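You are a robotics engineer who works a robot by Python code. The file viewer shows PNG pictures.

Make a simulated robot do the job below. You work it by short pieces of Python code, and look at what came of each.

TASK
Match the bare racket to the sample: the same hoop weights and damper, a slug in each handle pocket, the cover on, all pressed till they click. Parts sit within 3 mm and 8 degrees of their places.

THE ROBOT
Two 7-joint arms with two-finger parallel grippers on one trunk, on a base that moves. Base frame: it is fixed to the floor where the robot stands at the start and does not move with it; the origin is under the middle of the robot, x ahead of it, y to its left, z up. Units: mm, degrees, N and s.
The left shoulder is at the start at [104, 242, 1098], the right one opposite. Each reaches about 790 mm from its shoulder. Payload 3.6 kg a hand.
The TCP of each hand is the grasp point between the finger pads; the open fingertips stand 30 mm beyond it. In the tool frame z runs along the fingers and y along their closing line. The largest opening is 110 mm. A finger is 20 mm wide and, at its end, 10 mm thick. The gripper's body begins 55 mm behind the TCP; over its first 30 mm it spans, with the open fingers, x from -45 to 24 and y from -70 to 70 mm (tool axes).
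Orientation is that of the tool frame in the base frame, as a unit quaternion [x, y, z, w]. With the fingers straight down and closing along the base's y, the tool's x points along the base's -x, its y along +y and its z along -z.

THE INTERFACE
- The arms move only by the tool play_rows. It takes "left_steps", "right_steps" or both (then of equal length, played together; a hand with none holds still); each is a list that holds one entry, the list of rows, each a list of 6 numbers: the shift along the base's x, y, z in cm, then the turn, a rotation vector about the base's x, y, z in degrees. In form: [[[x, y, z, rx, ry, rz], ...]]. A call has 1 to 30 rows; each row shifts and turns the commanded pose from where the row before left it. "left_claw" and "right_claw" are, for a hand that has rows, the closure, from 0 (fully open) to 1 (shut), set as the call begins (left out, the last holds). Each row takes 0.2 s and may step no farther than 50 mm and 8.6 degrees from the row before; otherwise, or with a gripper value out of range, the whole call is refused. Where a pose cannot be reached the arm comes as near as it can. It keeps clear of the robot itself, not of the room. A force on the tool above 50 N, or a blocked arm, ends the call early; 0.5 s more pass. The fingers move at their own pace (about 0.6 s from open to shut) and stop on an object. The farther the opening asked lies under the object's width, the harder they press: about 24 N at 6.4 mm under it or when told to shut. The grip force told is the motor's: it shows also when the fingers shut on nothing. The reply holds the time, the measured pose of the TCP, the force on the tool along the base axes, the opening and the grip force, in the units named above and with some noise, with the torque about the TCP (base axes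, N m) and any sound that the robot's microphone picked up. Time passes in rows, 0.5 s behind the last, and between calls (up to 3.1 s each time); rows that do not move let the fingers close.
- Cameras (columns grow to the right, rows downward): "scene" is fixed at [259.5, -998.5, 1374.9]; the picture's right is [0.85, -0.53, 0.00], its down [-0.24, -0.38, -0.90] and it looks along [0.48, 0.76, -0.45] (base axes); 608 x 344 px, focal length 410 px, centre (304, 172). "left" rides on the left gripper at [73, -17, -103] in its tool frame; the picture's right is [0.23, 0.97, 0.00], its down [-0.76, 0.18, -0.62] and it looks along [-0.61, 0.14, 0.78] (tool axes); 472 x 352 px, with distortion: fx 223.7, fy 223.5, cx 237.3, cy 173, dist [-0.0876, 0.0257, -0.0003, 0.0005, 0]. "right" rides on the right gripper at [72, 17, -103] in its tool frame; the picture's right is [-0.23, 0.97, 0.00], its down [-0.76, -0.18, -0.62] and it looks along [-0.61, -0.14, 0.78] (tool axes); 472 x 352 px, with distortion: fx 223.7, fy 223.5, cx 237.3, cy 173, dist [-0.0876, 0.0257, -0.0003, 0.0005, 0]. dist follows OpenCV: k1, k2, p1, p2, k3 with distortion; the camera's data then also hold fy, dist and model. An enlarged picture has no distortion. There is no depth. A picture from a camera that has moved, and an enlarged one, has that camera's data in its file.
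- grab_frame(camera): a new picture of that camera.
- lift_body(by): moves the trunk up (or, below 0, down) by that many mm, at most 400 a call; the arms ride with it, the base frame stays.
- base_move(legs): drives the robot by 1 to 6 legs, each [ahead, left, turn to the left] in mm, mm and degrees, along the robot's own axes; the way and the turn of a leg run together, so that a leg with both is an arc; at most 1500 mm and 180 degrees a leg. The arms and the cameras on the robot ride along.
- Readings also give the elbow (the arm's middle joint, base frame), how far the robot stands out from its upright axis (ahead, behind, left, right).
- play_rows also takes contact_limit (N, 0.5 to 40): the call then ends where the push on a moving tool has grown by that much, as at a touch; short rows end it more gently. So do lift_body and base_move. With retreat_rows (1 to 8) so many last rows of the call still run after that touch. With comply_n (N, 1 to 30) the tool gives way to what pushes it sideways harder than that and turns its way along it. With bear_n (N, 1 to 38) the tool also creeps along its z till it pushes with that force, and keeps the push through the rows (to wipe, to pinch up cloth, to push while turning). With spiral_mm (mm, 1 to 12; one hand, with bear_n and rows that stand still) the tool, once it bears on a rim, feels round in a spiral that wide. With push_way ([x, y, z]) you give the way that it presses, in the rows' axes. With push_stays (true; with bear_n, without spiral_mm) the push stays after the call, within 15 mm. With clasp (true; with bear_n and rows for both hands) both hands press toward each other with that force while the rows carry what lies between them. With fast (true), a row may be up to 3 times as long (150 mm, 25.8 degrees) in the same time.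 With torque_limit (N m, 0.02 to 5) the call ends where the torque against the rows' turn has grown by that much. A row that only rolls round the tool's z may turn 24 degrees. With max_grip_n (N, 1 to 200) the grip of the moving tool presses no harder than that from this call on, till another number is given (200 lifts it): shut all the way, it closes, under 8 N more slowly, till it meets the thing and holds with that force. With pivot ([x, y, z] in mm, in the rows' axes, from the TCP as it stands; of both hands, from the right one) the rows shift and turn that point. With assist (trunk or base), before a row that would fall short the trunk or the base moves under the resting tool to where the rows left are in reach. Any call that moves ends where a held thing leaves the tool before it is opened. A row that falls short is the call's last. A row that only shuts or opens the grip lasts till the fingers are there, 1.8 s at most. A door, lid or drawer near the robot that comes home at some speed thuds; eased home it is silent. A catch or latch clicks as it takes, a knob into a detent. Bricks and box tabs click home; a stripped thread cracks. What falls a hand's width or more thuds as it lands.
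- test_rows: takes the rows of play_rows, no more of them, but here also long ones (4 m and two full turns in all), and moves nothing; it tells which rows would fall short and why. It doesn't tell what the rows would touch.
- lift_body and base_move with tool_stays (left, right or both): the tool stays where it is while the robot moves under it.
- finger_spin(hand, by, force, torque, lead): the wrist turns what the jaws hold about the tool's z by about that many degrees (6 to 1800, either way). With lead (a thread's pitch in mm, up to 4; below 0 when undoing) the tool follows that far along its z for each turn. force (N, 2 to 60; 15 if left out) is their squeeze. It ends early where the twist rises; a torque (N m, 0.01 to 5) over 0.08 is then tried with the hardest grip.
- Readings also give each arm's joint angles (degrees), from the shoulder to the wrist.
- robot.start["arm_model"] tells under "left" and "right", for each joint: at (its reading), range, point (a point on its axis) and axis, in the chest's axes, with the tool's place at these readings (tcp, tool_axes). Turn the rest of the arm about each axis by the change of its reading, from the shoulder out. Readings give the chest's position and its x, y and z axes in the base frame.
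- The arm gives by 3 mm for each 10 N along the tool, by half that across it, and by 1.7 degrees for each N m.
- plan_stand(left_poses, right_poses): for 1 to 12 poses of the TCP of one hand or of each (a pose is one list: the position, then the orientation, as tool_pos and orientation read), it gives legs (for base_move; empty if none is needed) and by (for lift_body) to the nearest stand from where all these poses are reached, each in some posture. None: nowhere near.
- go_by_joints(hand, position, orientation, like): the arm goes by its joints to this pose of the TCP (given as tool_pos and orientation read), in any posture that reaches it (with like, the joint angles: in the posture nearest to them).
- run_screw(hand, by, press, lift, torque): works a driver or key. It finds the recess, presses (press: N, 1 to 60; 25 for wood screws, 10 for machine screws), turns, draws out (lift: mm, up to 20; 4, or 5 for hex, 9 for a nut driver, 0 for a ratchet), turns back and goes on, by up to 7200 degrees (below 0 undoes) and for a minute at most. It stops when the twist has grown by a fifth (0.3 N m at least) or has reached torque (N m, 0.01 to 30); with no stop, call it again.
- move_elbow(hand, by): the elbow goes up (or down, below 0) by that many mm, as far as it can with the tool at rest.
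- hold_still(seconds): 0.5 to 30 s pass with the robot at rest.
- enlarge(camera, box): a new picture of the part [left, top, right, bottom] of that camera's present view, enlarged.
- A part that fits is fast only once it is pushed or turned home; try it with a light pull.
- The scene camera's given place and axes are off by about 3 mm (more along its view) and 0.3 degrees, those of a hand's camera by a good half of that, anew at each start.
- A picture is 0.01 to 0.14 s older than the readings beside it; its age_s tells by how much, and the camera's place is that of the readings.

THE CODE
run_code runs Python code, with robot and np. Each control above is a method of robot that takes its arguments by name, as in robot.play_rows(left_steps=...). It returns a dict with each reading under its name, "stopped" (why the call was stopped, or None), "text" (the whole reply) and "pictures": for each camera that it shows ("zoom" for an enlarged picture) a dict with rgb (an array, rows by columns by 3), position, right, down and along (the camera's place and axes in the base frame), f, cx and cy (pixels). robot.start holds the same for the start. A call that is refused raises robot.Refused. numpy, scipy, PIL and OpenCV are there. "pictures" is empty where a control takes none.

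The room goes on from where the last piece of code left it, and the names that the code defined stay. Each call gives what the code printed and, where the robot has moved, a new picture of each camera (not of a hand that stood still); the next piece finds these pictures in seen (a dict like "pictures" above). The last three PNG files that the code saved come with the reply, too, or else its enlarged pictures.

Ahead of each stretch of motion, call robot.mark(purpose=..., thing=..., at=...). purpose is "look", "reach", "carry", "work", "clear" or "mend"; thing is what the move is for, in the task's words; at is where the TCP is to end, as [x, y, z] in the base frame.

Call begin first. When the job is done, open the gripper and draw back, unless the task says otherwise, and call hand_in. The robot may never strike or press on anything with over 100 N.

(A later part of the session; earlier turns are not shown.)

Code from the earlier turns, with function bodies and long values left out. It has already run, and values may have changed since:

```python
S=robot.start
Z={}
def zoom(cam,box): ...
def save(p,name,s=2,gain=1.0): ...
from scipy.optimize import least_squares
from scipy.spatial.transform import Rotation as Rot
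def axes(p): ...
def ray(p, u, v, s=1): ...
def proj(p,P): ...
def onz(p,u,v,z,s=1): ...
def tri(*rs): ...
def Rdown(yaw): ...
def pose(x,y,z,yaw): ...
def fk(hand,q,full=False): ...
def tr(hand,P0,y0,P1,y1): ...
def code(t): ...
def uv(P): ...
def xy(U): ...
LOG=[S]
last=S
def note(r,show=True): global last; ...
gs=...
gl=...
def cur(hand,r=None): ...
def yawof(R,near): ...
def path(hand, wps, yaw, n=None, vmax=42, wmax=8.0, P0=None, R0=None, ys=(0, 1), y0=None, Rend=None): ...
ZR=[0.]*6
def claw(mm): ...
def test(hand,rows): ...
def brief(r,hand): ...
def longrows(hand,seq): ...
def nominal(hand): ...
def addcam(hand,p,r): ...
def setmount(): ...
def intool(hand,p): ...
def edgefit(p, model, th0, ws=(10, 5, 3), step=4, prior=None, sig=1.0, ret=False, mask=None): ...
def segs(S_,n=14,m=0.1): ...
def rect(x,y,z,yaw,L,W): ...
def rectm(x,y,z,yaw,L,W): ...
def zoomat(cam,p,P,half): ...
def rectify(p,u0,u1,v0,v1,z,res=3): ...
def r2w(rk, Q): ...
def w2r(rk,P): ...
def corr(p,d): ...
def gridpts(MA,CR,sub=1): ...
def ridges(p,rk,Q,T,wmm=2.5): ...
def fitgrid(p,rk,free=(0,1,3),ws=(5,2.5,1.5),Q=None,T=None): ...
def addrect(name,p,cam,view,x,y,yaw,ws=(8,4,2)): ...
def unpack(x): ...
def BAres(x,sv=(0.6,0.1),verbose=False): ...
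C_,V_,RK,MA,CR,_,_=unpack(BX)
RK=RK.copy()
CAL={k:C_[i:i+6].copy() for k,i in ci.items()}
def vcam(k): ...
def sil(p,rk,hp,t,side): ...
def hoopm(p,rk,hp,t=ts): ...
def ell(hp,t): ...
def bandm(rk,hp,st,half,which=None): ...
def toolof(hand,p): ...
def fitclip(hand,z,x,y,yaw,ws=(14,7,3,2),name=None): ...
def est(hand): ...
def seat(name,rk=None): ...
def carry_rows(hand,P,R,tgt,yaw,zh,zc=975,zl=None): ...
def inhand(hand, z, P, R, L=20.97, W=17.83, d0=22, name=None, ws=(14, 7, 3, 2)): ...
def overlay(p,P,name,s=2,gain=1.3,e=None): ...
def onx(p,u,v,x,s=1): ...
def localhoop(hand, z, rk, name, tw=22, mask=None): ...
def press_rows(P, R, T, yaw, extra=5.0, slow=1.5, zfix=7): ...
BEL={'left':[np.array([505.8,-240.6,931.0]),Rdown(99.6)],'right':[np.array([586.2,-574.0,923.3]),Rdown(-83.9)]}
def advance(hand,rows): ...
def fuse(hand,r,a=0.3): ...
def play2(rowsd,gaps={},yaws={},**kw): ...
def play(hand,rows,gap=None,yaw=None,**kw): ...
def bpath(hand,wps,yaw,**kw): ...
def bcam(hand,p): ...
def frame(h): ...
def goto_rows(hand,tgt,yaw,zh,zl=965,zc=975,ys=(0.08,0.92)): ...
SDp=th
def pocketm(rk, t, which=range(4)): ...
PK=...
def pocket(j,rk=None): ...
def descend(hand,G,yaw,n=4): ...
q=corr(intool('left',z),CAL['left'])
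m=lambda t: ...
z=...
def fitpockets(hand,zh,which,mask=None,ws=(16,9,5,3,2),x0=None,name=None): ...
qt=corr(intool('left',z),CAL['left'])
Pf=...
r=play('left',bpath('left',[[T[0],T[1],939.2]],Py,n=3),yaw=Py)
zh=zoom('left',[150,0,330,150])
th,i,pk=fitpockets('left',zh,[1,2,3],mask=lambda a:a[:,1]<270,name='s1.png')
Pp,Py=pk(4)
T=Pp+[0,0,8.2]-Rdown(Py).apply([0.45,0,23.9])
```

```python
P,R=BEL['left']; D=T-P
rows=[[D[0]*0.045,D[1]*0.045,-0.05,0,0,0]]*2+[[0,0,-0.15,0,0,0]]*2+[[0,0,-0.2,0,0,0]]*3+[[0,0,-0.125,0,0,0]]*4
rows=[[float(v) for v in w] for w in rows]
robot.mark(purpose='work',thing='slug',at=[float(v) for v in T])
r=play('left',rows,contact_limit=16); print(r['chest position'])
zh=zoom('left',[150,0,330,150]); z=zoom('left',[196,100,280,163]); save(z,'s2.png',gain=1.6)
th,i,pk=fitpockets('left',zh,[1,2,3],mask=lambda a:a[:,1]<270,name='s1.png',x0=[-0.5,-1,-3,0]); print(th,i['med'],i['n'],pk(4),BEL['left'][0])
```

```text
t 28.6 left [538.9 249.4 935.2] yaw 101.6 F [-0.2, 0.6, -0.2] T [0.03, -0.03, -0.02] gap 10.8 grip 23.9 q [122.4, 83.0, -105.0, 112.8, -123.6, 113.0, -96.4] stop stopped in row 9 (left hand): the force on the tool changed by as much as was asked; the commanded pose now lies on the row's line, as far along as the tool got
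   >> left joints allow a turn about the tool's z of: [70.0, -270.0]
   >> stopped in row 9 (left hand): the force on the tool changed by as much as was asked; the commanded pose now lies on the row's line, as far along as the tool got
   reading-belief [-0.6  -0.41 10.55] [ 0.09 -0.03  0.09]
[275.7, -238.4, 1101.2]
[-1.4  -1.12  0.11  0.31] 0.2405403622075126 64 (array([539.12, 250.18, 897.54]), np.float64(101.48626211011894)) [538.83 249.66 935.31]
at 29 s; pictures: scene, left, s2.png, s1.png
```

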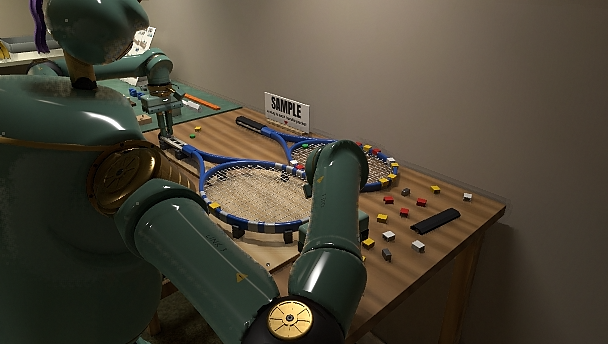

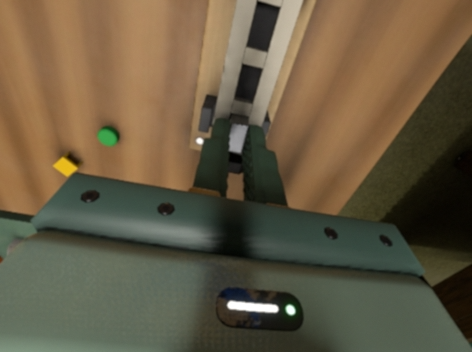

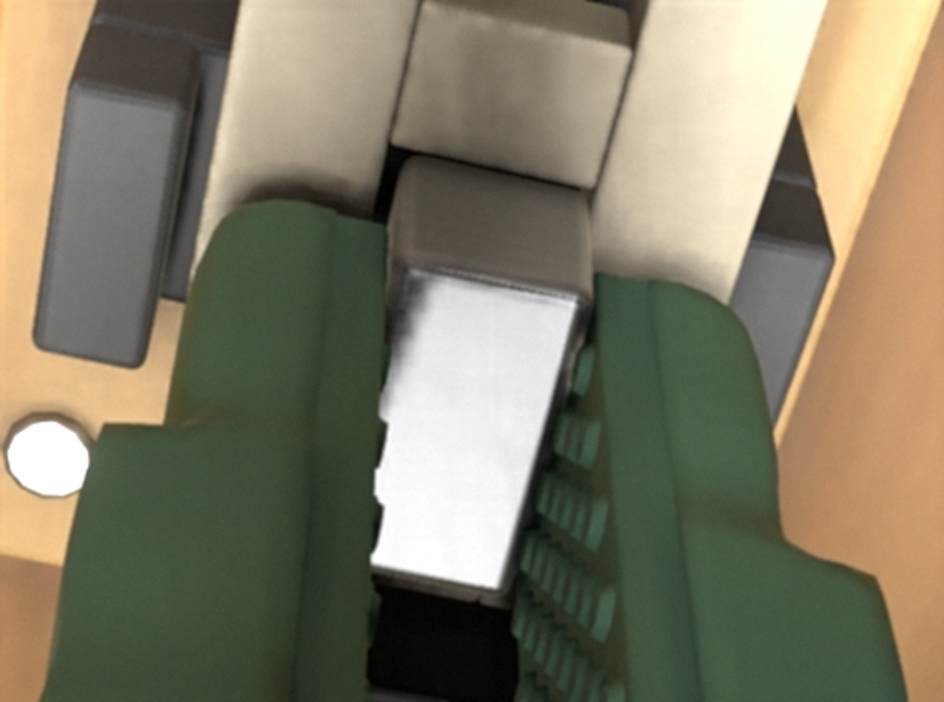

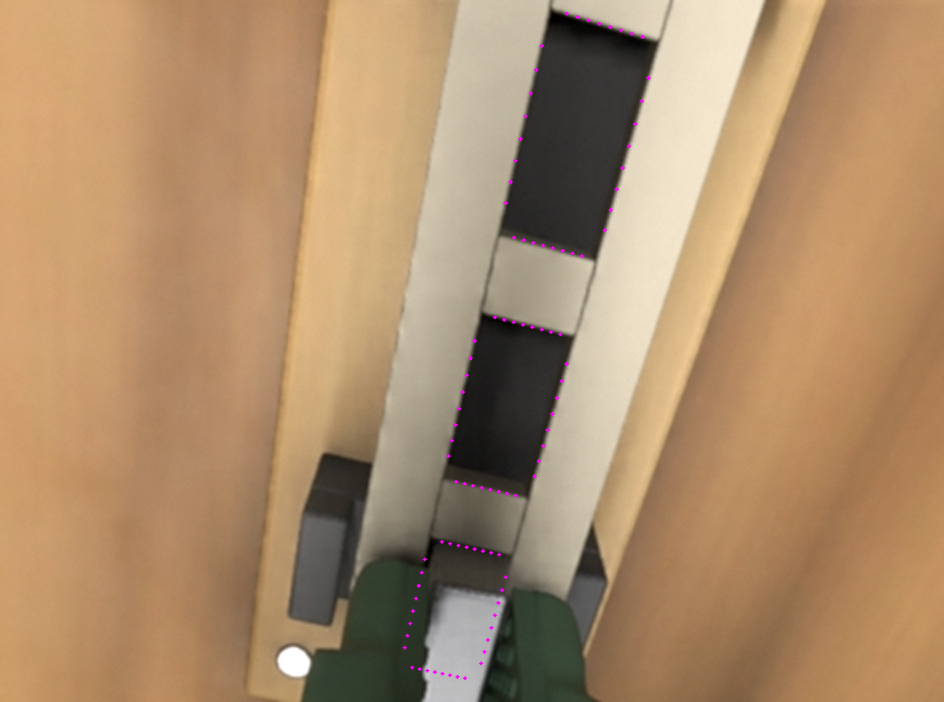

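```python
robot.mark(purpose='mend',thing='slug',at=[539.1,250.7,929.6])
rows=[[0.02,0.055,0.03,0,0,0]]*2+[[0,0,-0.15,0,0,0]]*4+[[0,0,-0.125,0,0,0]]*4
r=play('left',rows,contact_limit=16); print(r['chest position'])
zh=zoom('left',[150,0,330,150]); z=zoom('left',[196,100,280,163]); save(z,'s2.png',gain=1.6)
th,i,pk=fitpockets('left',zh,[1,2,3],mask=lambda a:a[:,1]<270,name='s1.png',x0=[-1,-1,-2,0]); print(th,i['med'],i['n'],pk(4),BEL['left'][0])
```

```text
t 30.9 left [540.5 251.3 929.6] yaw 101.8 F [-1.5, 1.5, 9.9] T [0.0, 0.02, 0.0] gap 10.8 grip 23.4 q [121.3, 83.0, -105.2, 112.6, -123.4, 111.3, -95.8] stop None
   >> left joints allow a turn about the tool's z of: [70.0, -270.0]
   reading-belief [ 0.81 -0.4   1.87] [-0.02 -0.27  0.09]
[274.7, -238.7, 1101.7]
[-1.24 -1.31 -3.3   0.28] 0.27378390622534526 63 (array([539.3 , 249.99, 894.13]), np.float64(101.46181742260386)) [539.47 250.63 925.47]
at 31 s; pictures: scene, left, s2.png, s1.png
```

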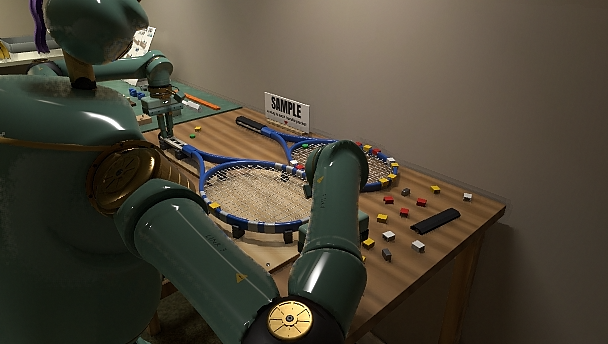

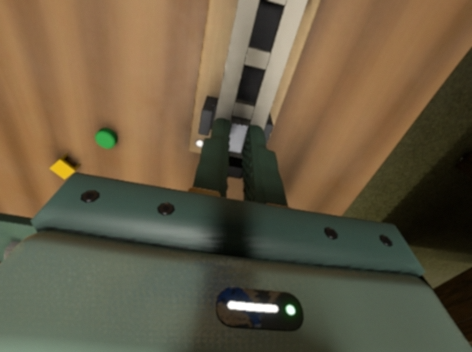

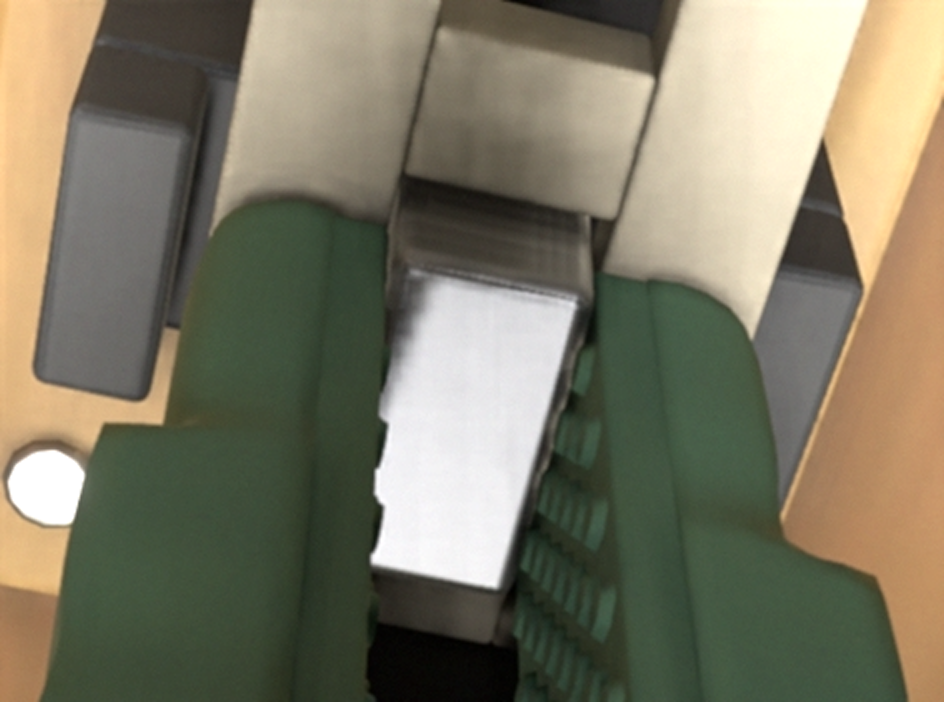

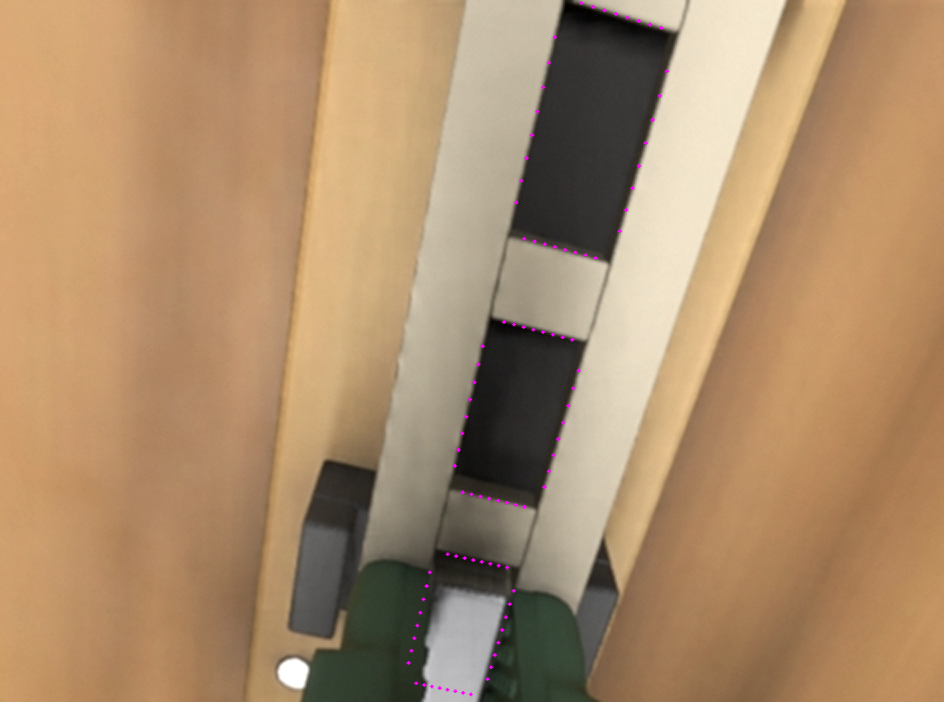

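```python
robot.mark(purpose='work',thing='slug',at=[539.5,250.6,929.4])
r=play('left',[[0,0,-0.1,0,0,0]]*3,contact_limit=14)
z=zoom('left',[196,100,280,163]); save(z,'s2.png',gain=1.6)
```

```text
t 31.6 left [540.6 251.1 929.5] yaw 101.8 F [-1.8, 2.7, 15.5] T [0.04, 0.05, 0.0] gap 10.8 grip 24.6 q [121.2, 82.9, -105.1, 112.5, -123.4, 111.2, -95.7] stop None
   >> left joints allow a turn about the tool's z of: [70.0, -270.0]
   reading-belief [ 0.72 -0.67  2.54] [ 0.04 -0.17  0.06]
at 32 s; pictures: scene, s2.png
```

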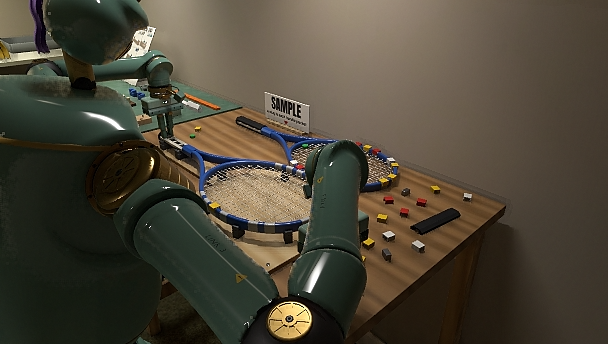

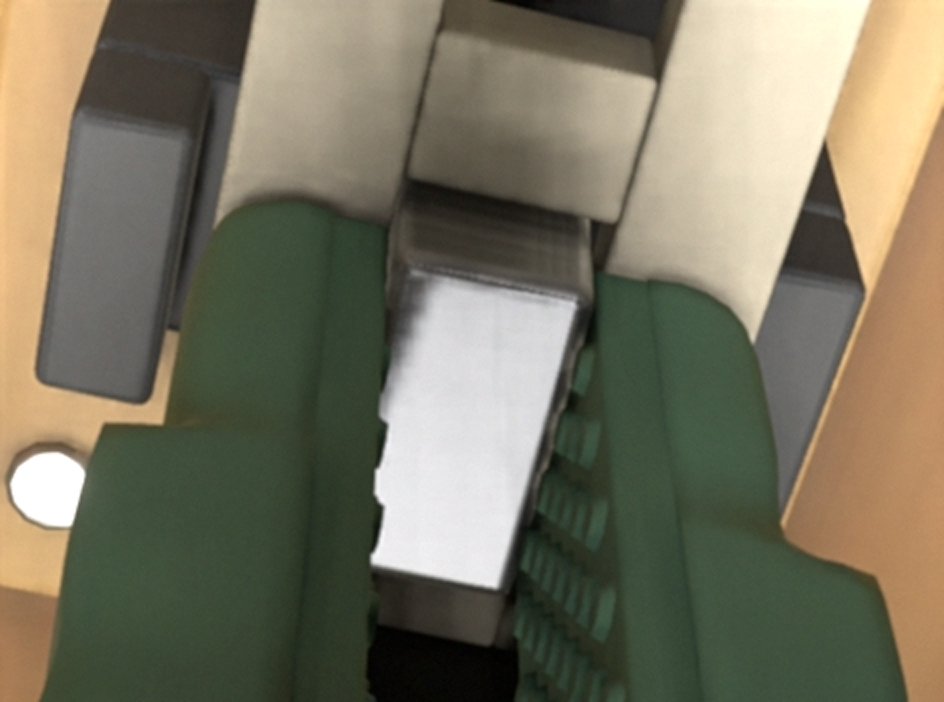

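```python
for r_ in LOG[-3:]: print([k for k in r_.keys() if k not in S], 'heard' in r_['text'])
r=play('left',[[0,0,-0.1,0,0,0]]*4,contact_limit=14)
z=zoom('left',[196,100,280,163]); save(z,'s2.png',gain=1.6)
```

```text
["left joints allow a turn about the tool's z of", 'stopped in row 9 (left hand)'] False
["left joints allow a turn about the tool's z of"] False
["left joints allow a turn about the tool's z of"] False
t 32.6 left [540.5 250.9 929.4] yaw 101.6 F [-0.3, 1.7, 23.8] T [0.01, 0.05, -0.01] gap 10.8 grip 24.2 q [121.0, 83.1, -105.0, 112.6, -123.4, 110.8, -95.7] stop None
   >> left joints allow a turn about the tool's z of: [80.0, -270.0]
   reading-belief [ 0.2  -0.43  3.63] [ 0.12 -0.38 -0.03]
at 33 s; pictures: scene, s2.png
```

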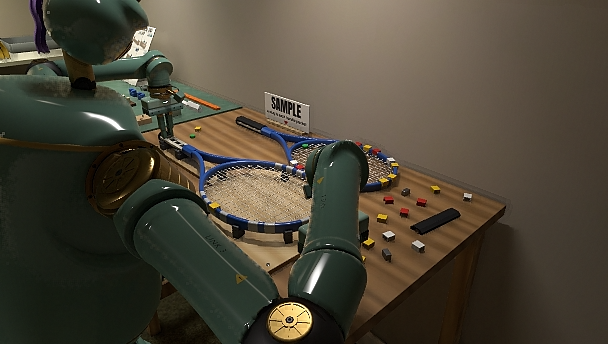

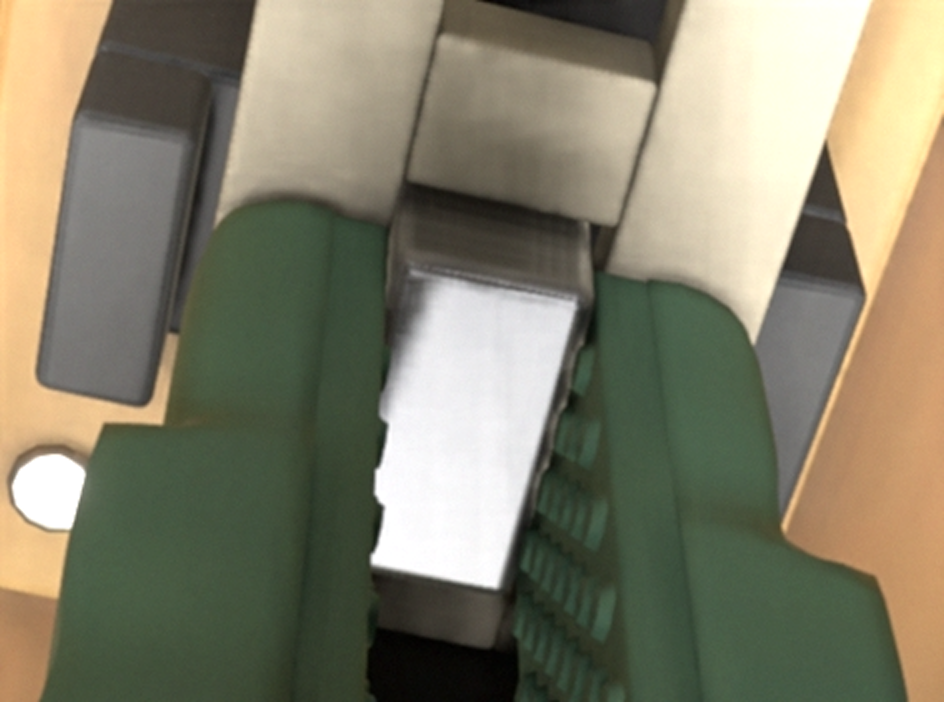

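```python
BEL['left'][0][2]=917.9
z0=z
r=play('left',[[0,0,0.35,0,0,0]]*3+[[0,0,0.175,0,0,0]]*2+[ZR]*2)
z=zoom('left',[196,100,280,163]); save(z,'s2.png',gain=1.6)
zh=zoom('left',[150,0,330,150])
th,i,pk=fitpockets('left',zh,[1,2,3],mask=lambda a:a[:,1]<270,name='s1.png',x0=[-1,-1,0,0]); print(th,i['med'],i['n'],pk(4),BEL['left'][0])
```

```text
t 34.1 left [539.4 252.2 932.2] yaw 101.6 F [0.1, 0.4, -0.7] T [-0.02, 0.02, -0.04] gap 10.8 grip 23.8 q [121.4, 83.0, -104.6, 112.5, -123.6, 112.3, -96.4] stop None
   >> left_mean force: [-0.11, 0.01, -0.1]
   >> right_mean force: [0.24, -0.02, -0.31]
   >> left joints allow a turn about the tool's z of: [70.0, -270.0]
   reading-belief [-0.2   1.35  0.24] [-0.3   0.49 -0.03]
[-0.88 -1.65  0.33  0.26] 0.22507824011106087 63 (array([539.67, 249.65, 897.76]), np.float64(101.44108401613964)) [539.82 250.41 931.97]
at 34 s; pictures: scene, left, s2.png, s1.png
```

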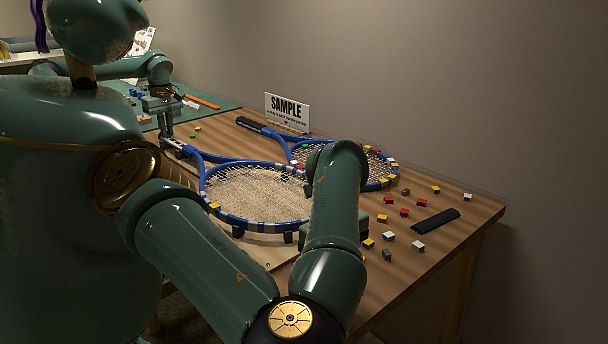

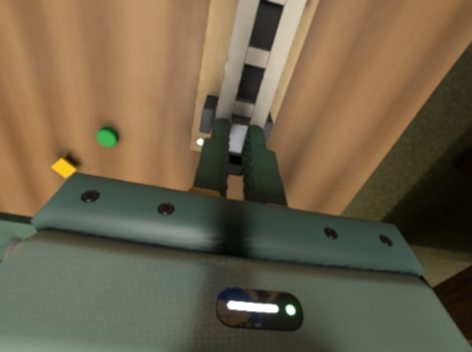

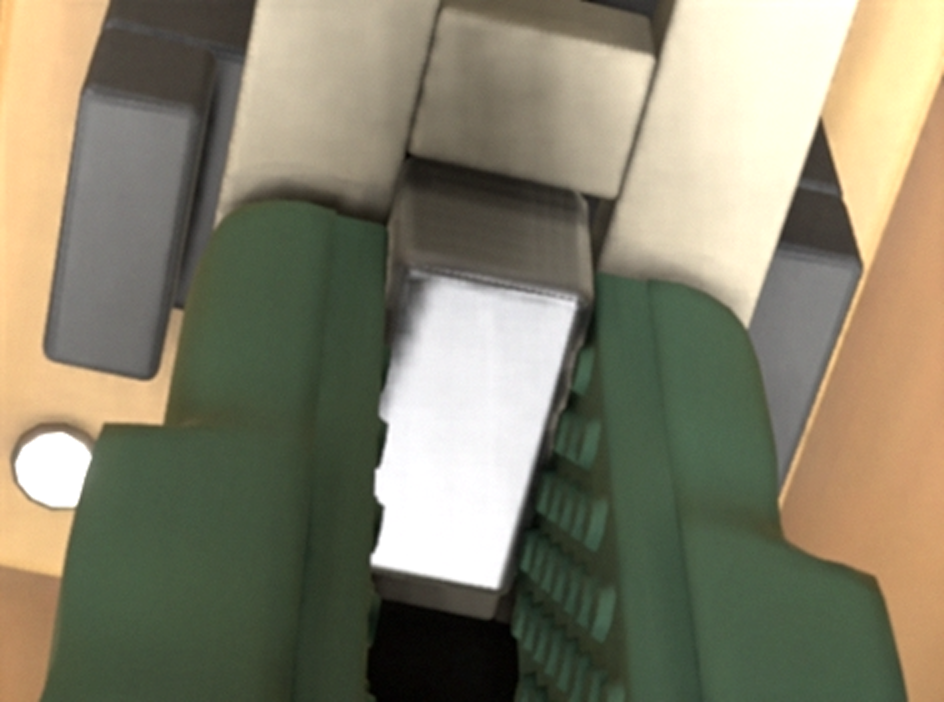

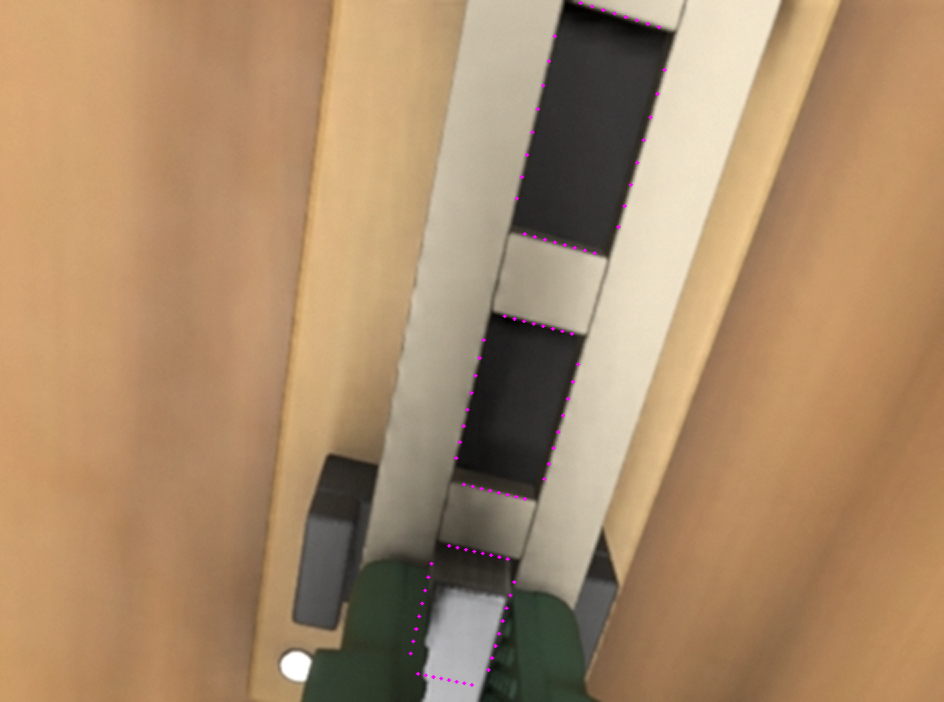

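```python
robot.mark(purpose='work',thing='slug',at=[539.6,250.1,929.4])
rows=[[-0.015,-0.02,0.3,0,0,0],[0,0,0.5,0,0,0],[0,0,0.5,0,0,0],[0,0,0.3,0,0,0]]
r=play('left',rows)
zh=zoom('left',[150,0,330,150])
th,i,pk=fitpockets('left',zh,[1,2,3],mask=lambda a:a[:,1]<270,x0=[-1,-1,0,0]); Pp,Py=pk(4); T=Pp+[0,0,8.2]-Rdown(Py).apply([0.45,0,23.9]); print(th,i['med'],T-BEL['left'][0])
rows=[[0,0,-0.4,0,0,0]]*2+[[0,0,-0.25,0,0,0]]*4+[[0,0,-0.2,0,0,0]]*8
r=play('left',rows,contact_limit=30)
z=zoom('left',[196,100,280,163]); save(z,'s2.png',gain=1.6)
zh=zoom('left',[150,0,330,150])
th,i,pk=fitpockets('left',zh,[1,2,3],mask=lambda a:a[:,1]<270,x0=[-1,-1,0,0]); print(th,i['med'],pk(4)[0]-BEL['left'][0])
zs=zoom('scene',[150,124,210,158]);save(zs,'s3.png',gain=1.8)
```

```text
t 35.2 left [539.5 250.4 948.5] yaw 101.6 F [-0.1, -0.2, 0.2] T [0.0, 0.03, 0.03] gap 10.8 grip 23.9 q [123.0, 82.8, -103.4, 112.4, -124.2, 115.9, -98.1] stop None
   >> left joints allow a turn about the tool's z of: [70.0, -270.0]
   reading-belief [-1.02 -0.21  0.57] [-0.18  0.36  0.01]
[-0.74 -1.3   0.43  0.17] 0.24947143464196295 [  0.41   0.31 -18.18]
t 38.7 left [540.3 250.8 928.7] yaw 101.6 F [0.8, -0.3, 4.1] T [-0.01, -0.03, 0.0] gap 10.8 grip 23.8 q [119.7, 83.0, -103.4, 112.6, -123.7, 111.6, -96.0] stop stopped in row 14 (left hand): the force on the tool changed by as much as was asked; the commanded pose now lies on the row's line, as far along as the tool got
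   >> left joints allow a turn about the tool's z of: [70.0, -270.0]
   >> stopped in row 14 (left hand): the force on the tool changed by as much as was asked; the commanded pose now lies on the row's line, as far along as the tool got
   reading-belief [ 1.23  0.71 12.96] [ 0.04  0.1  -0.05]
[ 0.32 -0.55 -1.01  0.14] 0.24739201805781547 [  0.35  -0.09 -30.68]
at 39 s; pictures: scene, left, s2.png, s3.png
```

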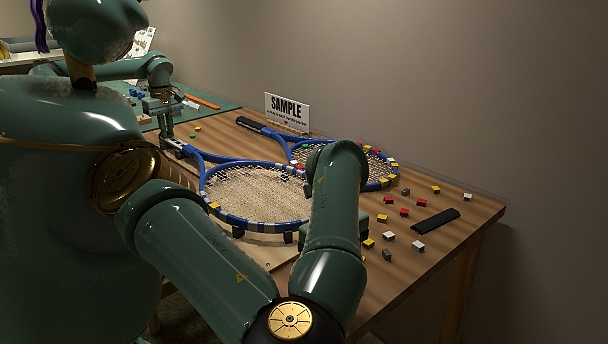

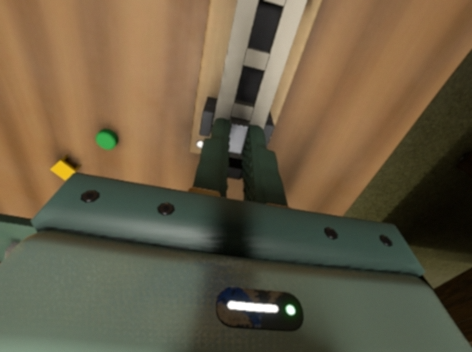

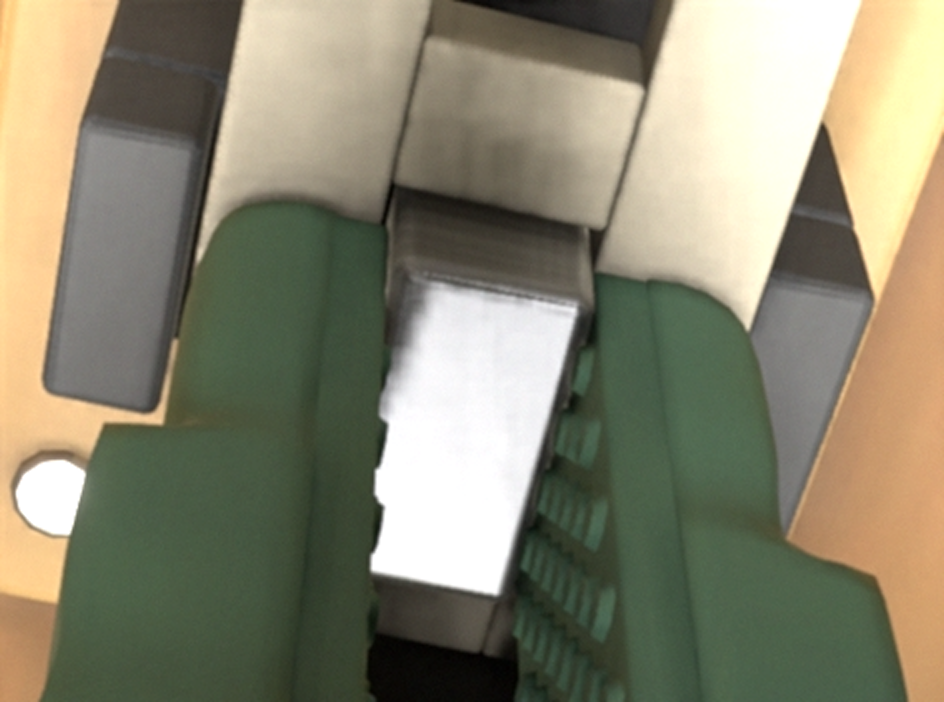

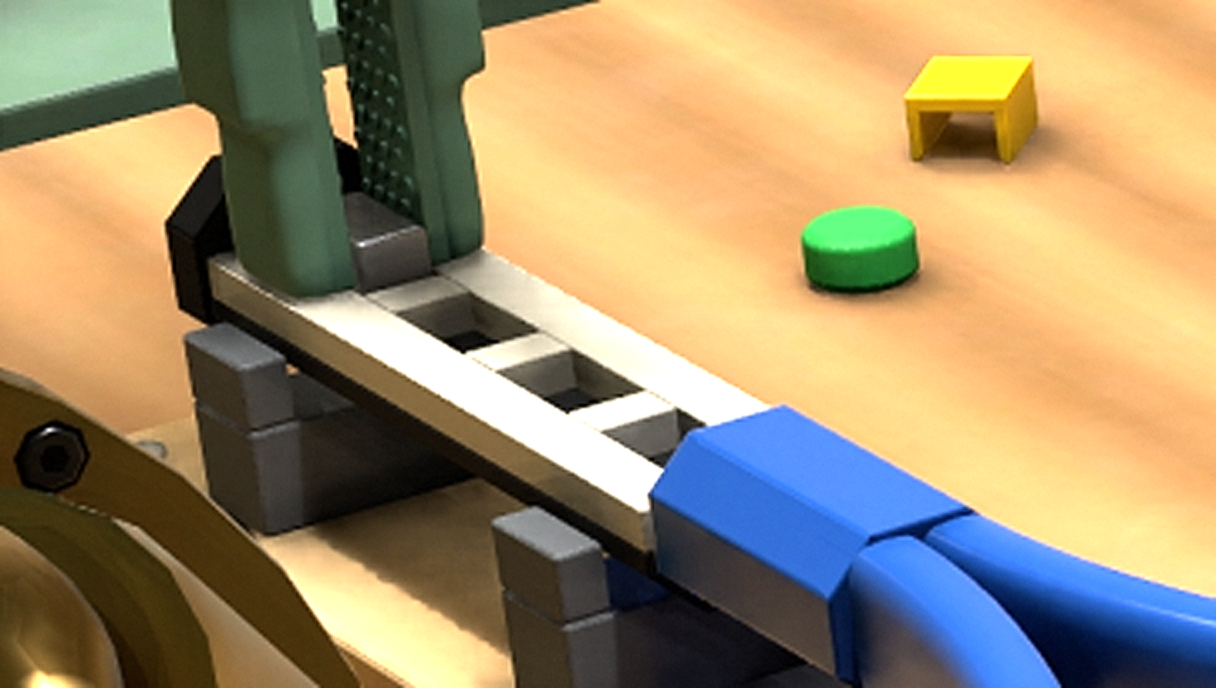

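```python
print(BEL['left'][0])
BEL['left'][0][2]=926.9
robot.mark(purpose='work',thing='slug',at=[540,250.5,935.5])
r=play('left',[ZR,[0,0,0.4,0,0,0],[0,0,0.55,0,0,0],[0,0,0.3,0,0,0]],gap=18)
z=zoom('left',[196,100,280,163]); save(z,'s1.png',gain=1.6)
r=play('left',[ZR,ZR,[0,0,-0.3,0,0,0]]+[[0,0,-0.22,0,0,0]]*9,gap=0,contact_limit=40)
zs=zoom('scene',[150,124,210,158]);save(zs,'s3.png',gain=1.8)
```

```text
[540.59 250.85 927.1 ]
t 40.6 left [539.9 250.5 939.8] yaw 101.6 F [0.6, 0.1, 0.2] T [-0.03, -0.02, 0.03] gap 18.4 grip 0.1 q [120.8, 83.0, -102.6, 112.4, -124.1, 114.2, -97.3] stop None
   >> left joints allow a turn about the tool's z of: [70.0, -270.0]
   reading-belief [-0.81 -0.29  0.29] [-0.07  0.14  0.06]
t 43.7 left [540.8 250.6 937.3] yaw 101.6 F [0.4, 0.6, 4.5] T [0.03, -0.01, 0.01] gap 0.2 grip 18.7 q [119.6, 82.9, -101.9, 112.4, -124.2, 113.5, -97.0] stop stopped in row 12 (left hand): the force on the tool changed by as much as was asked; the commanded pose now lies on the row's line, as far along as the tool got
   >> left joints allow a turn about the tool's z of: [70.0, -270.0]
   >> stopped in row 12 (left hand): the force on the tool changed by as much as was asked; the commanded pose now lies on the row's line, as far along as the tool got
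   reading-belief [ 0.04 -0.21 18.79] [ 0.02 -0.04 -0.02]
at 44 s; pictures: scene, left, s1.png, s3.png
```

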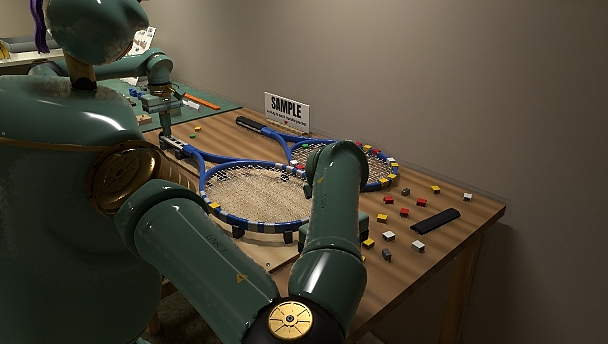

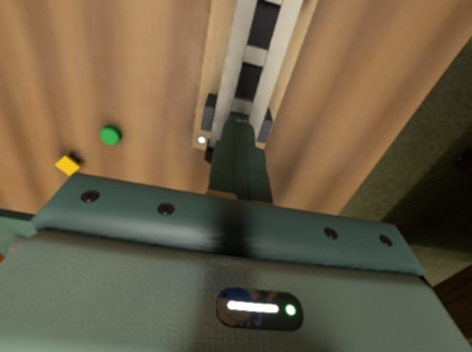

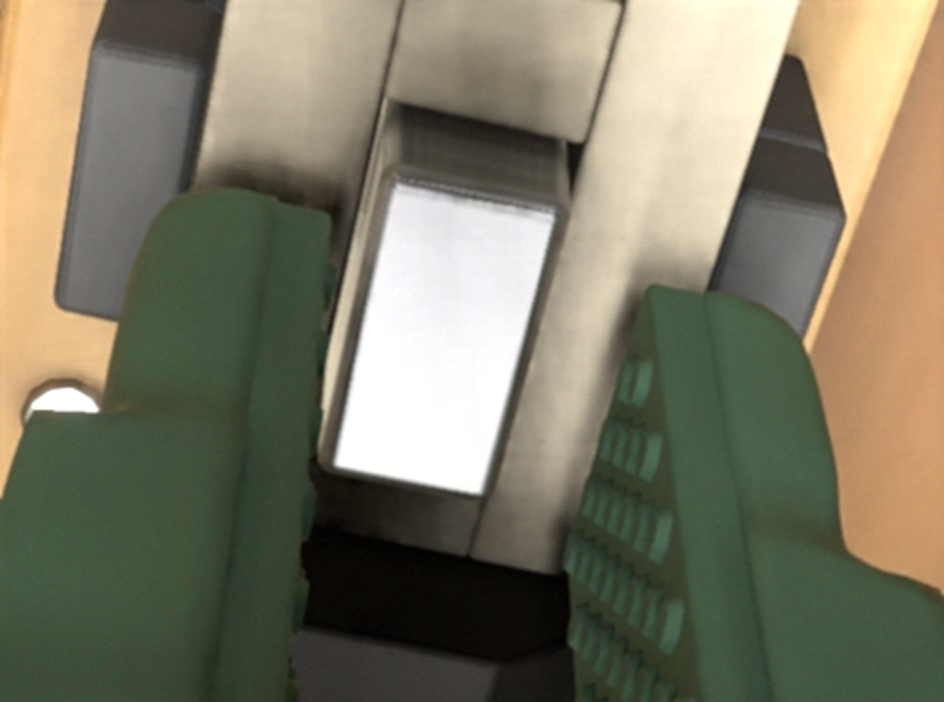

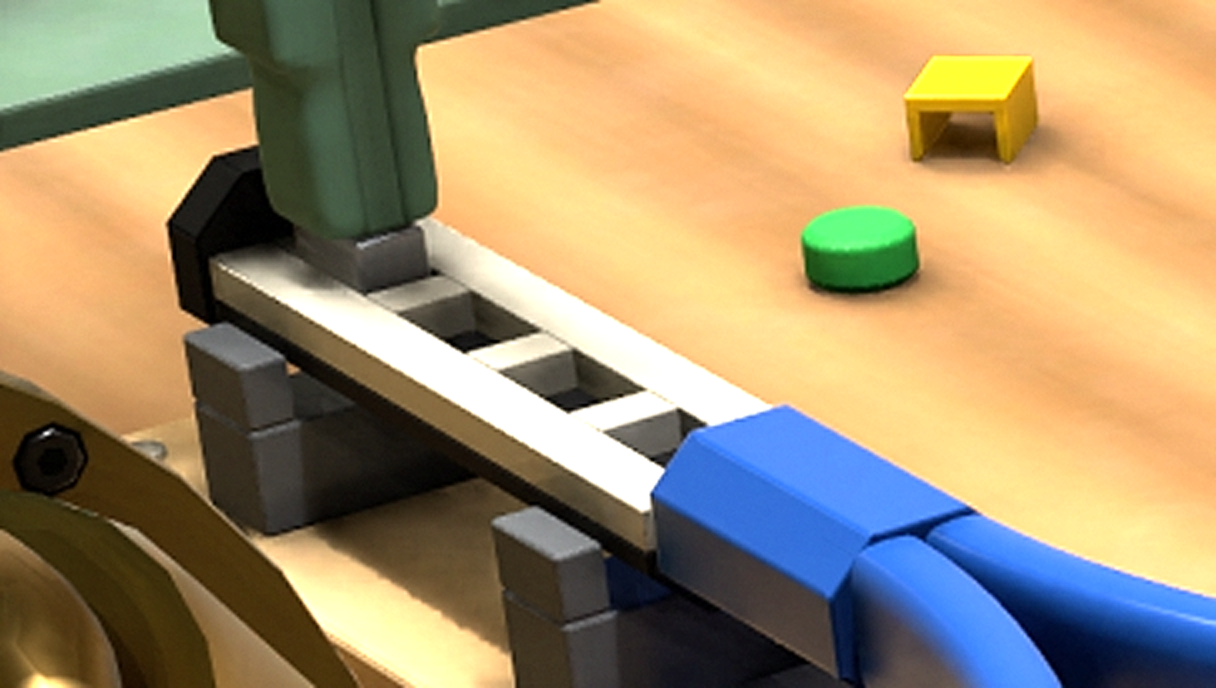

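```python
print(BEL['left'][0])
BEL['left'][0][2]=934.7
robot.mark(purpose='reach',thing='damper',at=[643,334,881])
P=BEL['left'][0]
rows=bpath('left',[[P[0],P[1],965],[643,333.5,962],[643,333.5,905]],101.2,vmax=32)+[ZR]
r=play('left',rows[:2],yaw=101.2) if False else play('left',rows,gap=32,yaw=101.2)
p=frame('left'); z=zoomat('left',bcam('left',p),[643,333.5,856],42); save(z,'s1.png',gain=1.5)
```

```text
[540.39 250.56 935.48]
t 45.9 left [642.3 334.7 904.3] yaw 101.3 F [-0.3, -0.4, 0.2] T [0.03, -0.01, 0.02] gap 32.0 grip 0.2 q [109.6, 64.9, -99.7, 74.4, -119.5, 105.1, -113.4] stop None
   >> left joints allow a turn about the tool's z of: [60.0, -300.0]
   reading-belief [-1.56  0.46 -0.24] [-0.05  0.28  0.02]
at 46 s; pictures: scene, left, s1.png
```

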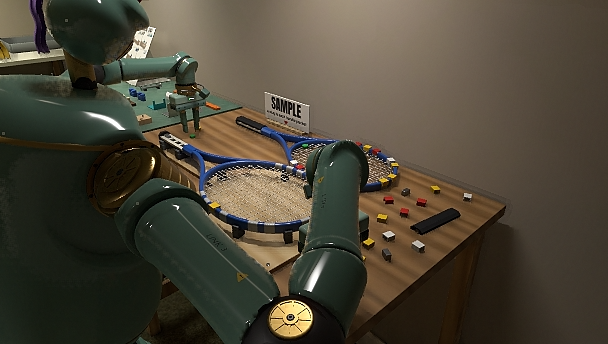

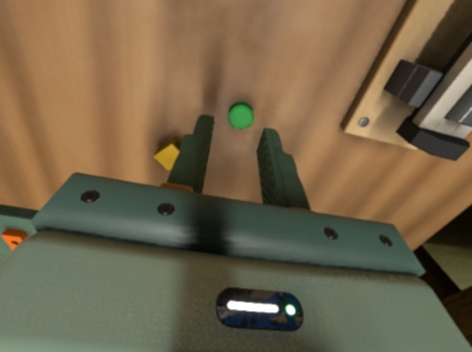

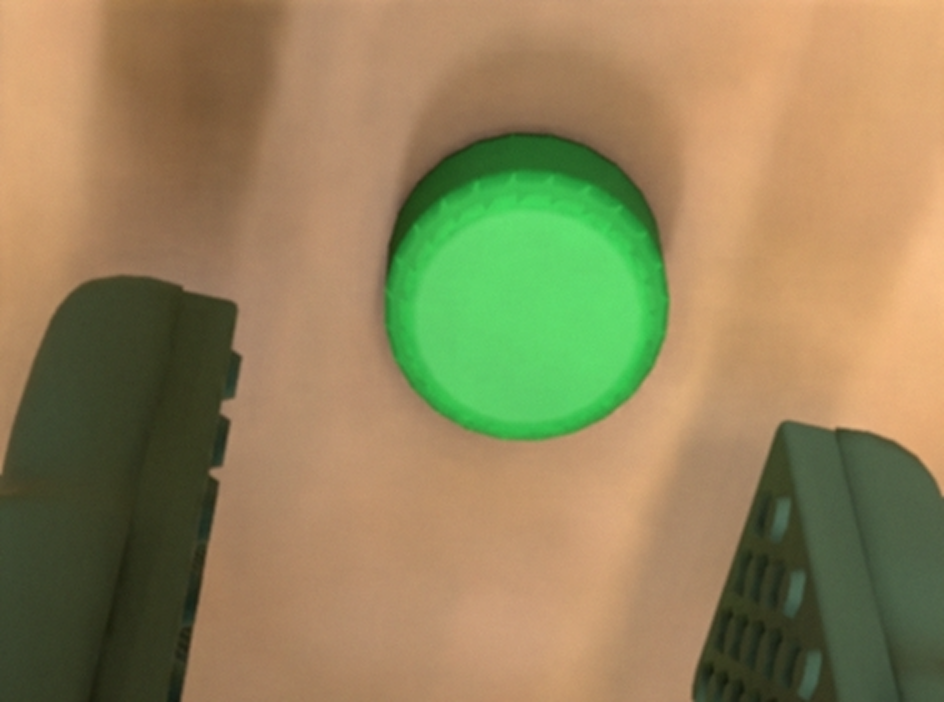

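```python
def circ(x,y,z,r,a0,a1,n=24):
    a=np.radians(np.linspace(a0,a1,n)); return np.c_[x+r*np.cos(a),y+r*np.sin(a),z+0*a],np.c_[-np.sin(a),np.cos(a),0*a]
q=bcam('left',z); ya=101.2+13
def dm(t):
    a=circ(t[0],t[1],t[3],t[2],ya-85,ya+85); b=circ(t[0],t[1],850.0,t[2],ya+115,ya+245)
    return np.vstack([a[0],b[0]]),np.vstack([a[1],b[1]])
c0=onz(q,527,305,856,2)
th,i=edgefit(q,dm,[c0[0],c0[1],9.5,855.3],ws=(8,4,2),prior=lambda t:[(t[3]-855.3)/0.5]); print(c0,th,i['med']); overlay(q,dm(th)[0],'s1.png')
print('top flat',[onz(q,*c,857,2) for c in [(415,315),(642,315),(528,208),(528,422)]])
DP=th
r=descend('left',[DP[0],DP[1],881.0],101.2)
z=zoom('left',[196,100,280,163]); save(z,'s2.png',gain=1.6)
```

```text
[641.45 328.15 856.  ] [641.52 328.12   9.53 857.16] 0.12288003861884278
top flat [array([648.2 , 331.48, 857.  ]), array([634.32, 325.22, 857.  ]), array([644.43, 321.62, 857.  ]), array([637.97, 335.52, 857.  ])]
t 46.9 left [642.  328.2 882.2] yaw 101.3 F [0.6, 0.2, 0.0] T [0.0, 0.0, 0.01] gap 32.0 grip 0.0 q [106.3, 65.0, -99.0, 75.6, -118.6, 101.4, -110.5] stop None
   >> left joints allow a turn about the tool's z of: [60.0, -290.0]
   reading-belief [ 0.41 -0.25  0.98] [-0.02  0.26  0.02]
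at 47 s; pictures: scene, left, s1.png, s2.png
```

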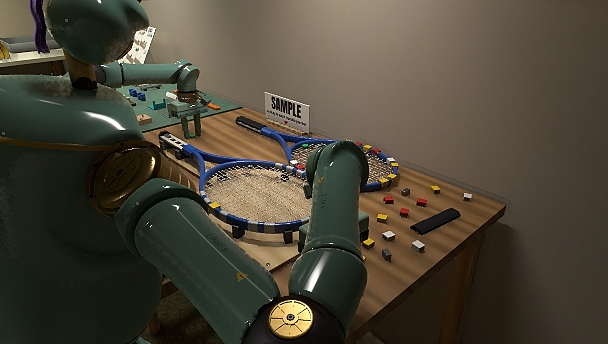

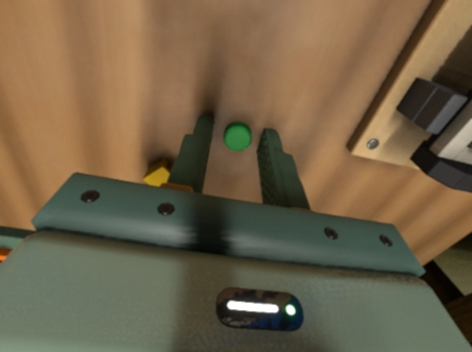

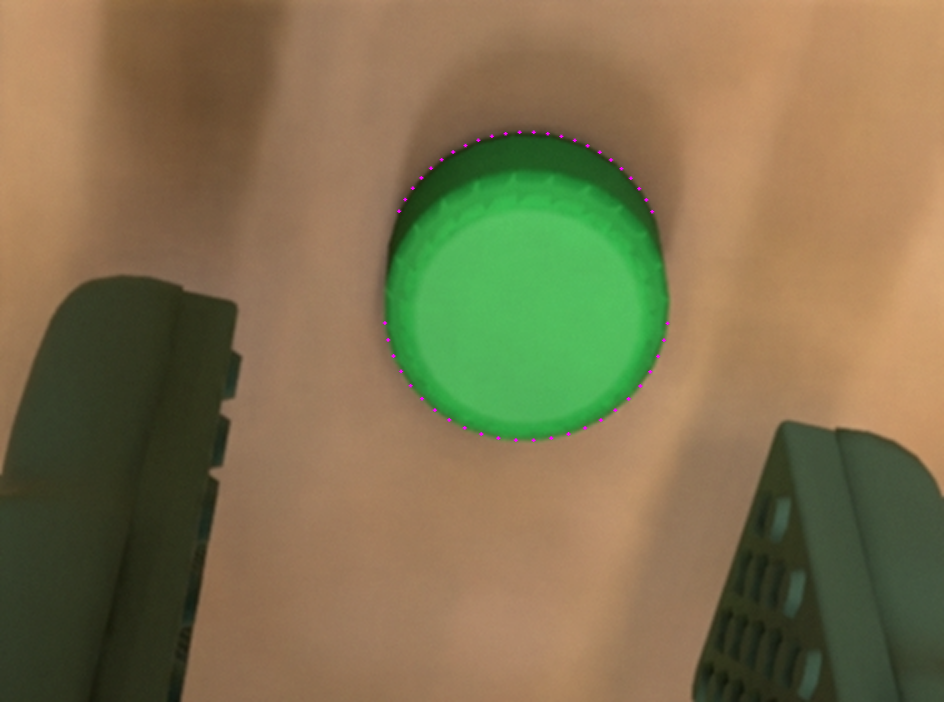

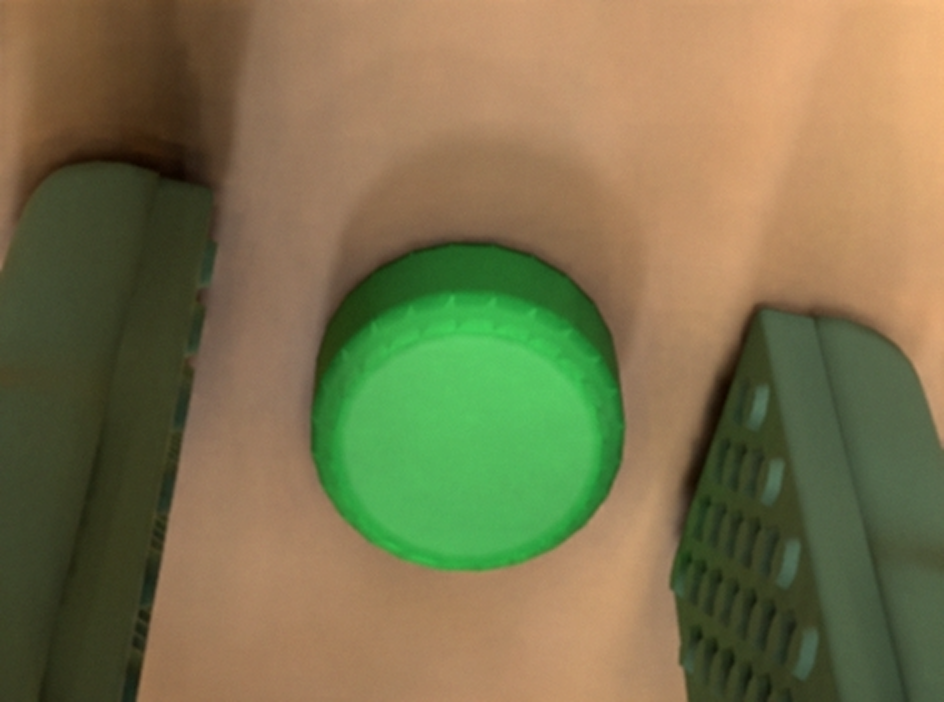

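```python
c,s=np.cos(np.radians(11)),np.sin(np.radians(11))
obs=[]
for k,cal,g in [('d',CAL['scene'],gs),('Ld',CAL['left']+V_[1],gl),('Ld2',CAL['left']+V_[1],gl)]:
    q=corr(Z[k],cal)
    mid=(onz(q,548,403,863,2)+onz(q,600,385,863,2))/2 if k=='d' else (onz(corr(Z['Ld'],cal),513,577,863,2.5)+onz(corr(Z['Ld'],cal),501,616,863,2.5))/2
    rk0=np.r_[mid[:2]-CR[-1]*np.array([-s,c]),863,11]
    rk,i=fitgrid(q,rk0,ws=(2.5,1.5,1.2)); print(k,rk,i['ok'].sum(),i['med']); obs.append((q,rk))
def dsil(q,rk,t):
    C=r2w(rk,[t[0],t[1],t[2]])[0]; d=C-q['position']; ya=np.degrees(np.arctan2(d[1],d[0]))
    a=circ(C[0],C[1],C[2]+4.2,9.0,ya-70,ya+70); b=circ(C[0],C[1],C[2]-3.6,9.3,ya+110,ya+250)
    e=circ(C[0],C[1],C[2],9.5,ya-90,ya+90,2)
    return np.vstack([a[0],b[0]]),np.vstack([a[1],b[1]])
t=np.array([-0.5,151,5.])
for w in [8,5,3]:
    I=[edgefit(q,lambda x:dsil(q,rk,t),[0.],ws=(w,),prior=lambda x:x)[1] for q,rk in obs]
    f=least_squares(lambda x:np.concatenate([((proj(q,dsil(q,rk,x)[0][i['ok']])-i['e'])*i['nrm']).sum(1) for (q,rk),i in zip(obs,I)]),t,loss='cauchy'); t=f.x; print(t,np.median(np.abs(f.fun)))
overlay(obs[0][0],dsil(*obs[0],t)[0],'s1.png');overlay(obs[2][0],dsil(*obs[2],t)[0],'s2.png')
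DT=t.copy()
Dp=r2w(RK,[0,DT[1],0])[0]; print(Dp)
robot.mark(purpose='carry',thing='damper',at=[float(Dp[0]),float(Dp[1]),926.5])
r=play('left',[ZR]*3+goto_rows('left',Dp,101.2,946,zl=962,zc=968)+[ZR],gap=0,yaw=101.2)
z=zoom('left',[170,70,310,175]); save(z,'s3.png',gain=1.6)
```

```text
d [ 934.93 -133.17  863.     10.7 ] 172 0.13936645852972956
Ld [ 936.02 -131.38  863.     11.12] 130 0.07917946625266578
Ld2 [ 936.13 -131.35  863.     11.16] 23 0.0330705404019867
[ -1.   150.69   6.98] 0.7237275230651109
[ -1.   150.73   6.96] 0.6434173870460442
[ -1.05 150.72   6.99] 0.5921273707896476
[605.04 -71.08 893.48]
t 51.2 left [604.7 -70.4 943.5] yaw 101.3 F [0.1, 0.1, -1.4] T [0.01, -0.01, -0.01] gap 17.6 grip 23.9 q [109.4, 33.2, -88.8, 117.3, -120.2, 111.8, -41.6] stop None
   >> left joints allow a turn about the tool's z of: [130.0, -240.0]
   reading-belief [-1.21  0.22 -2.33] [-0.07  0.14  0.01]
at 51 s; pictures: scene, left, s1.png, s2.png, s3.png
```

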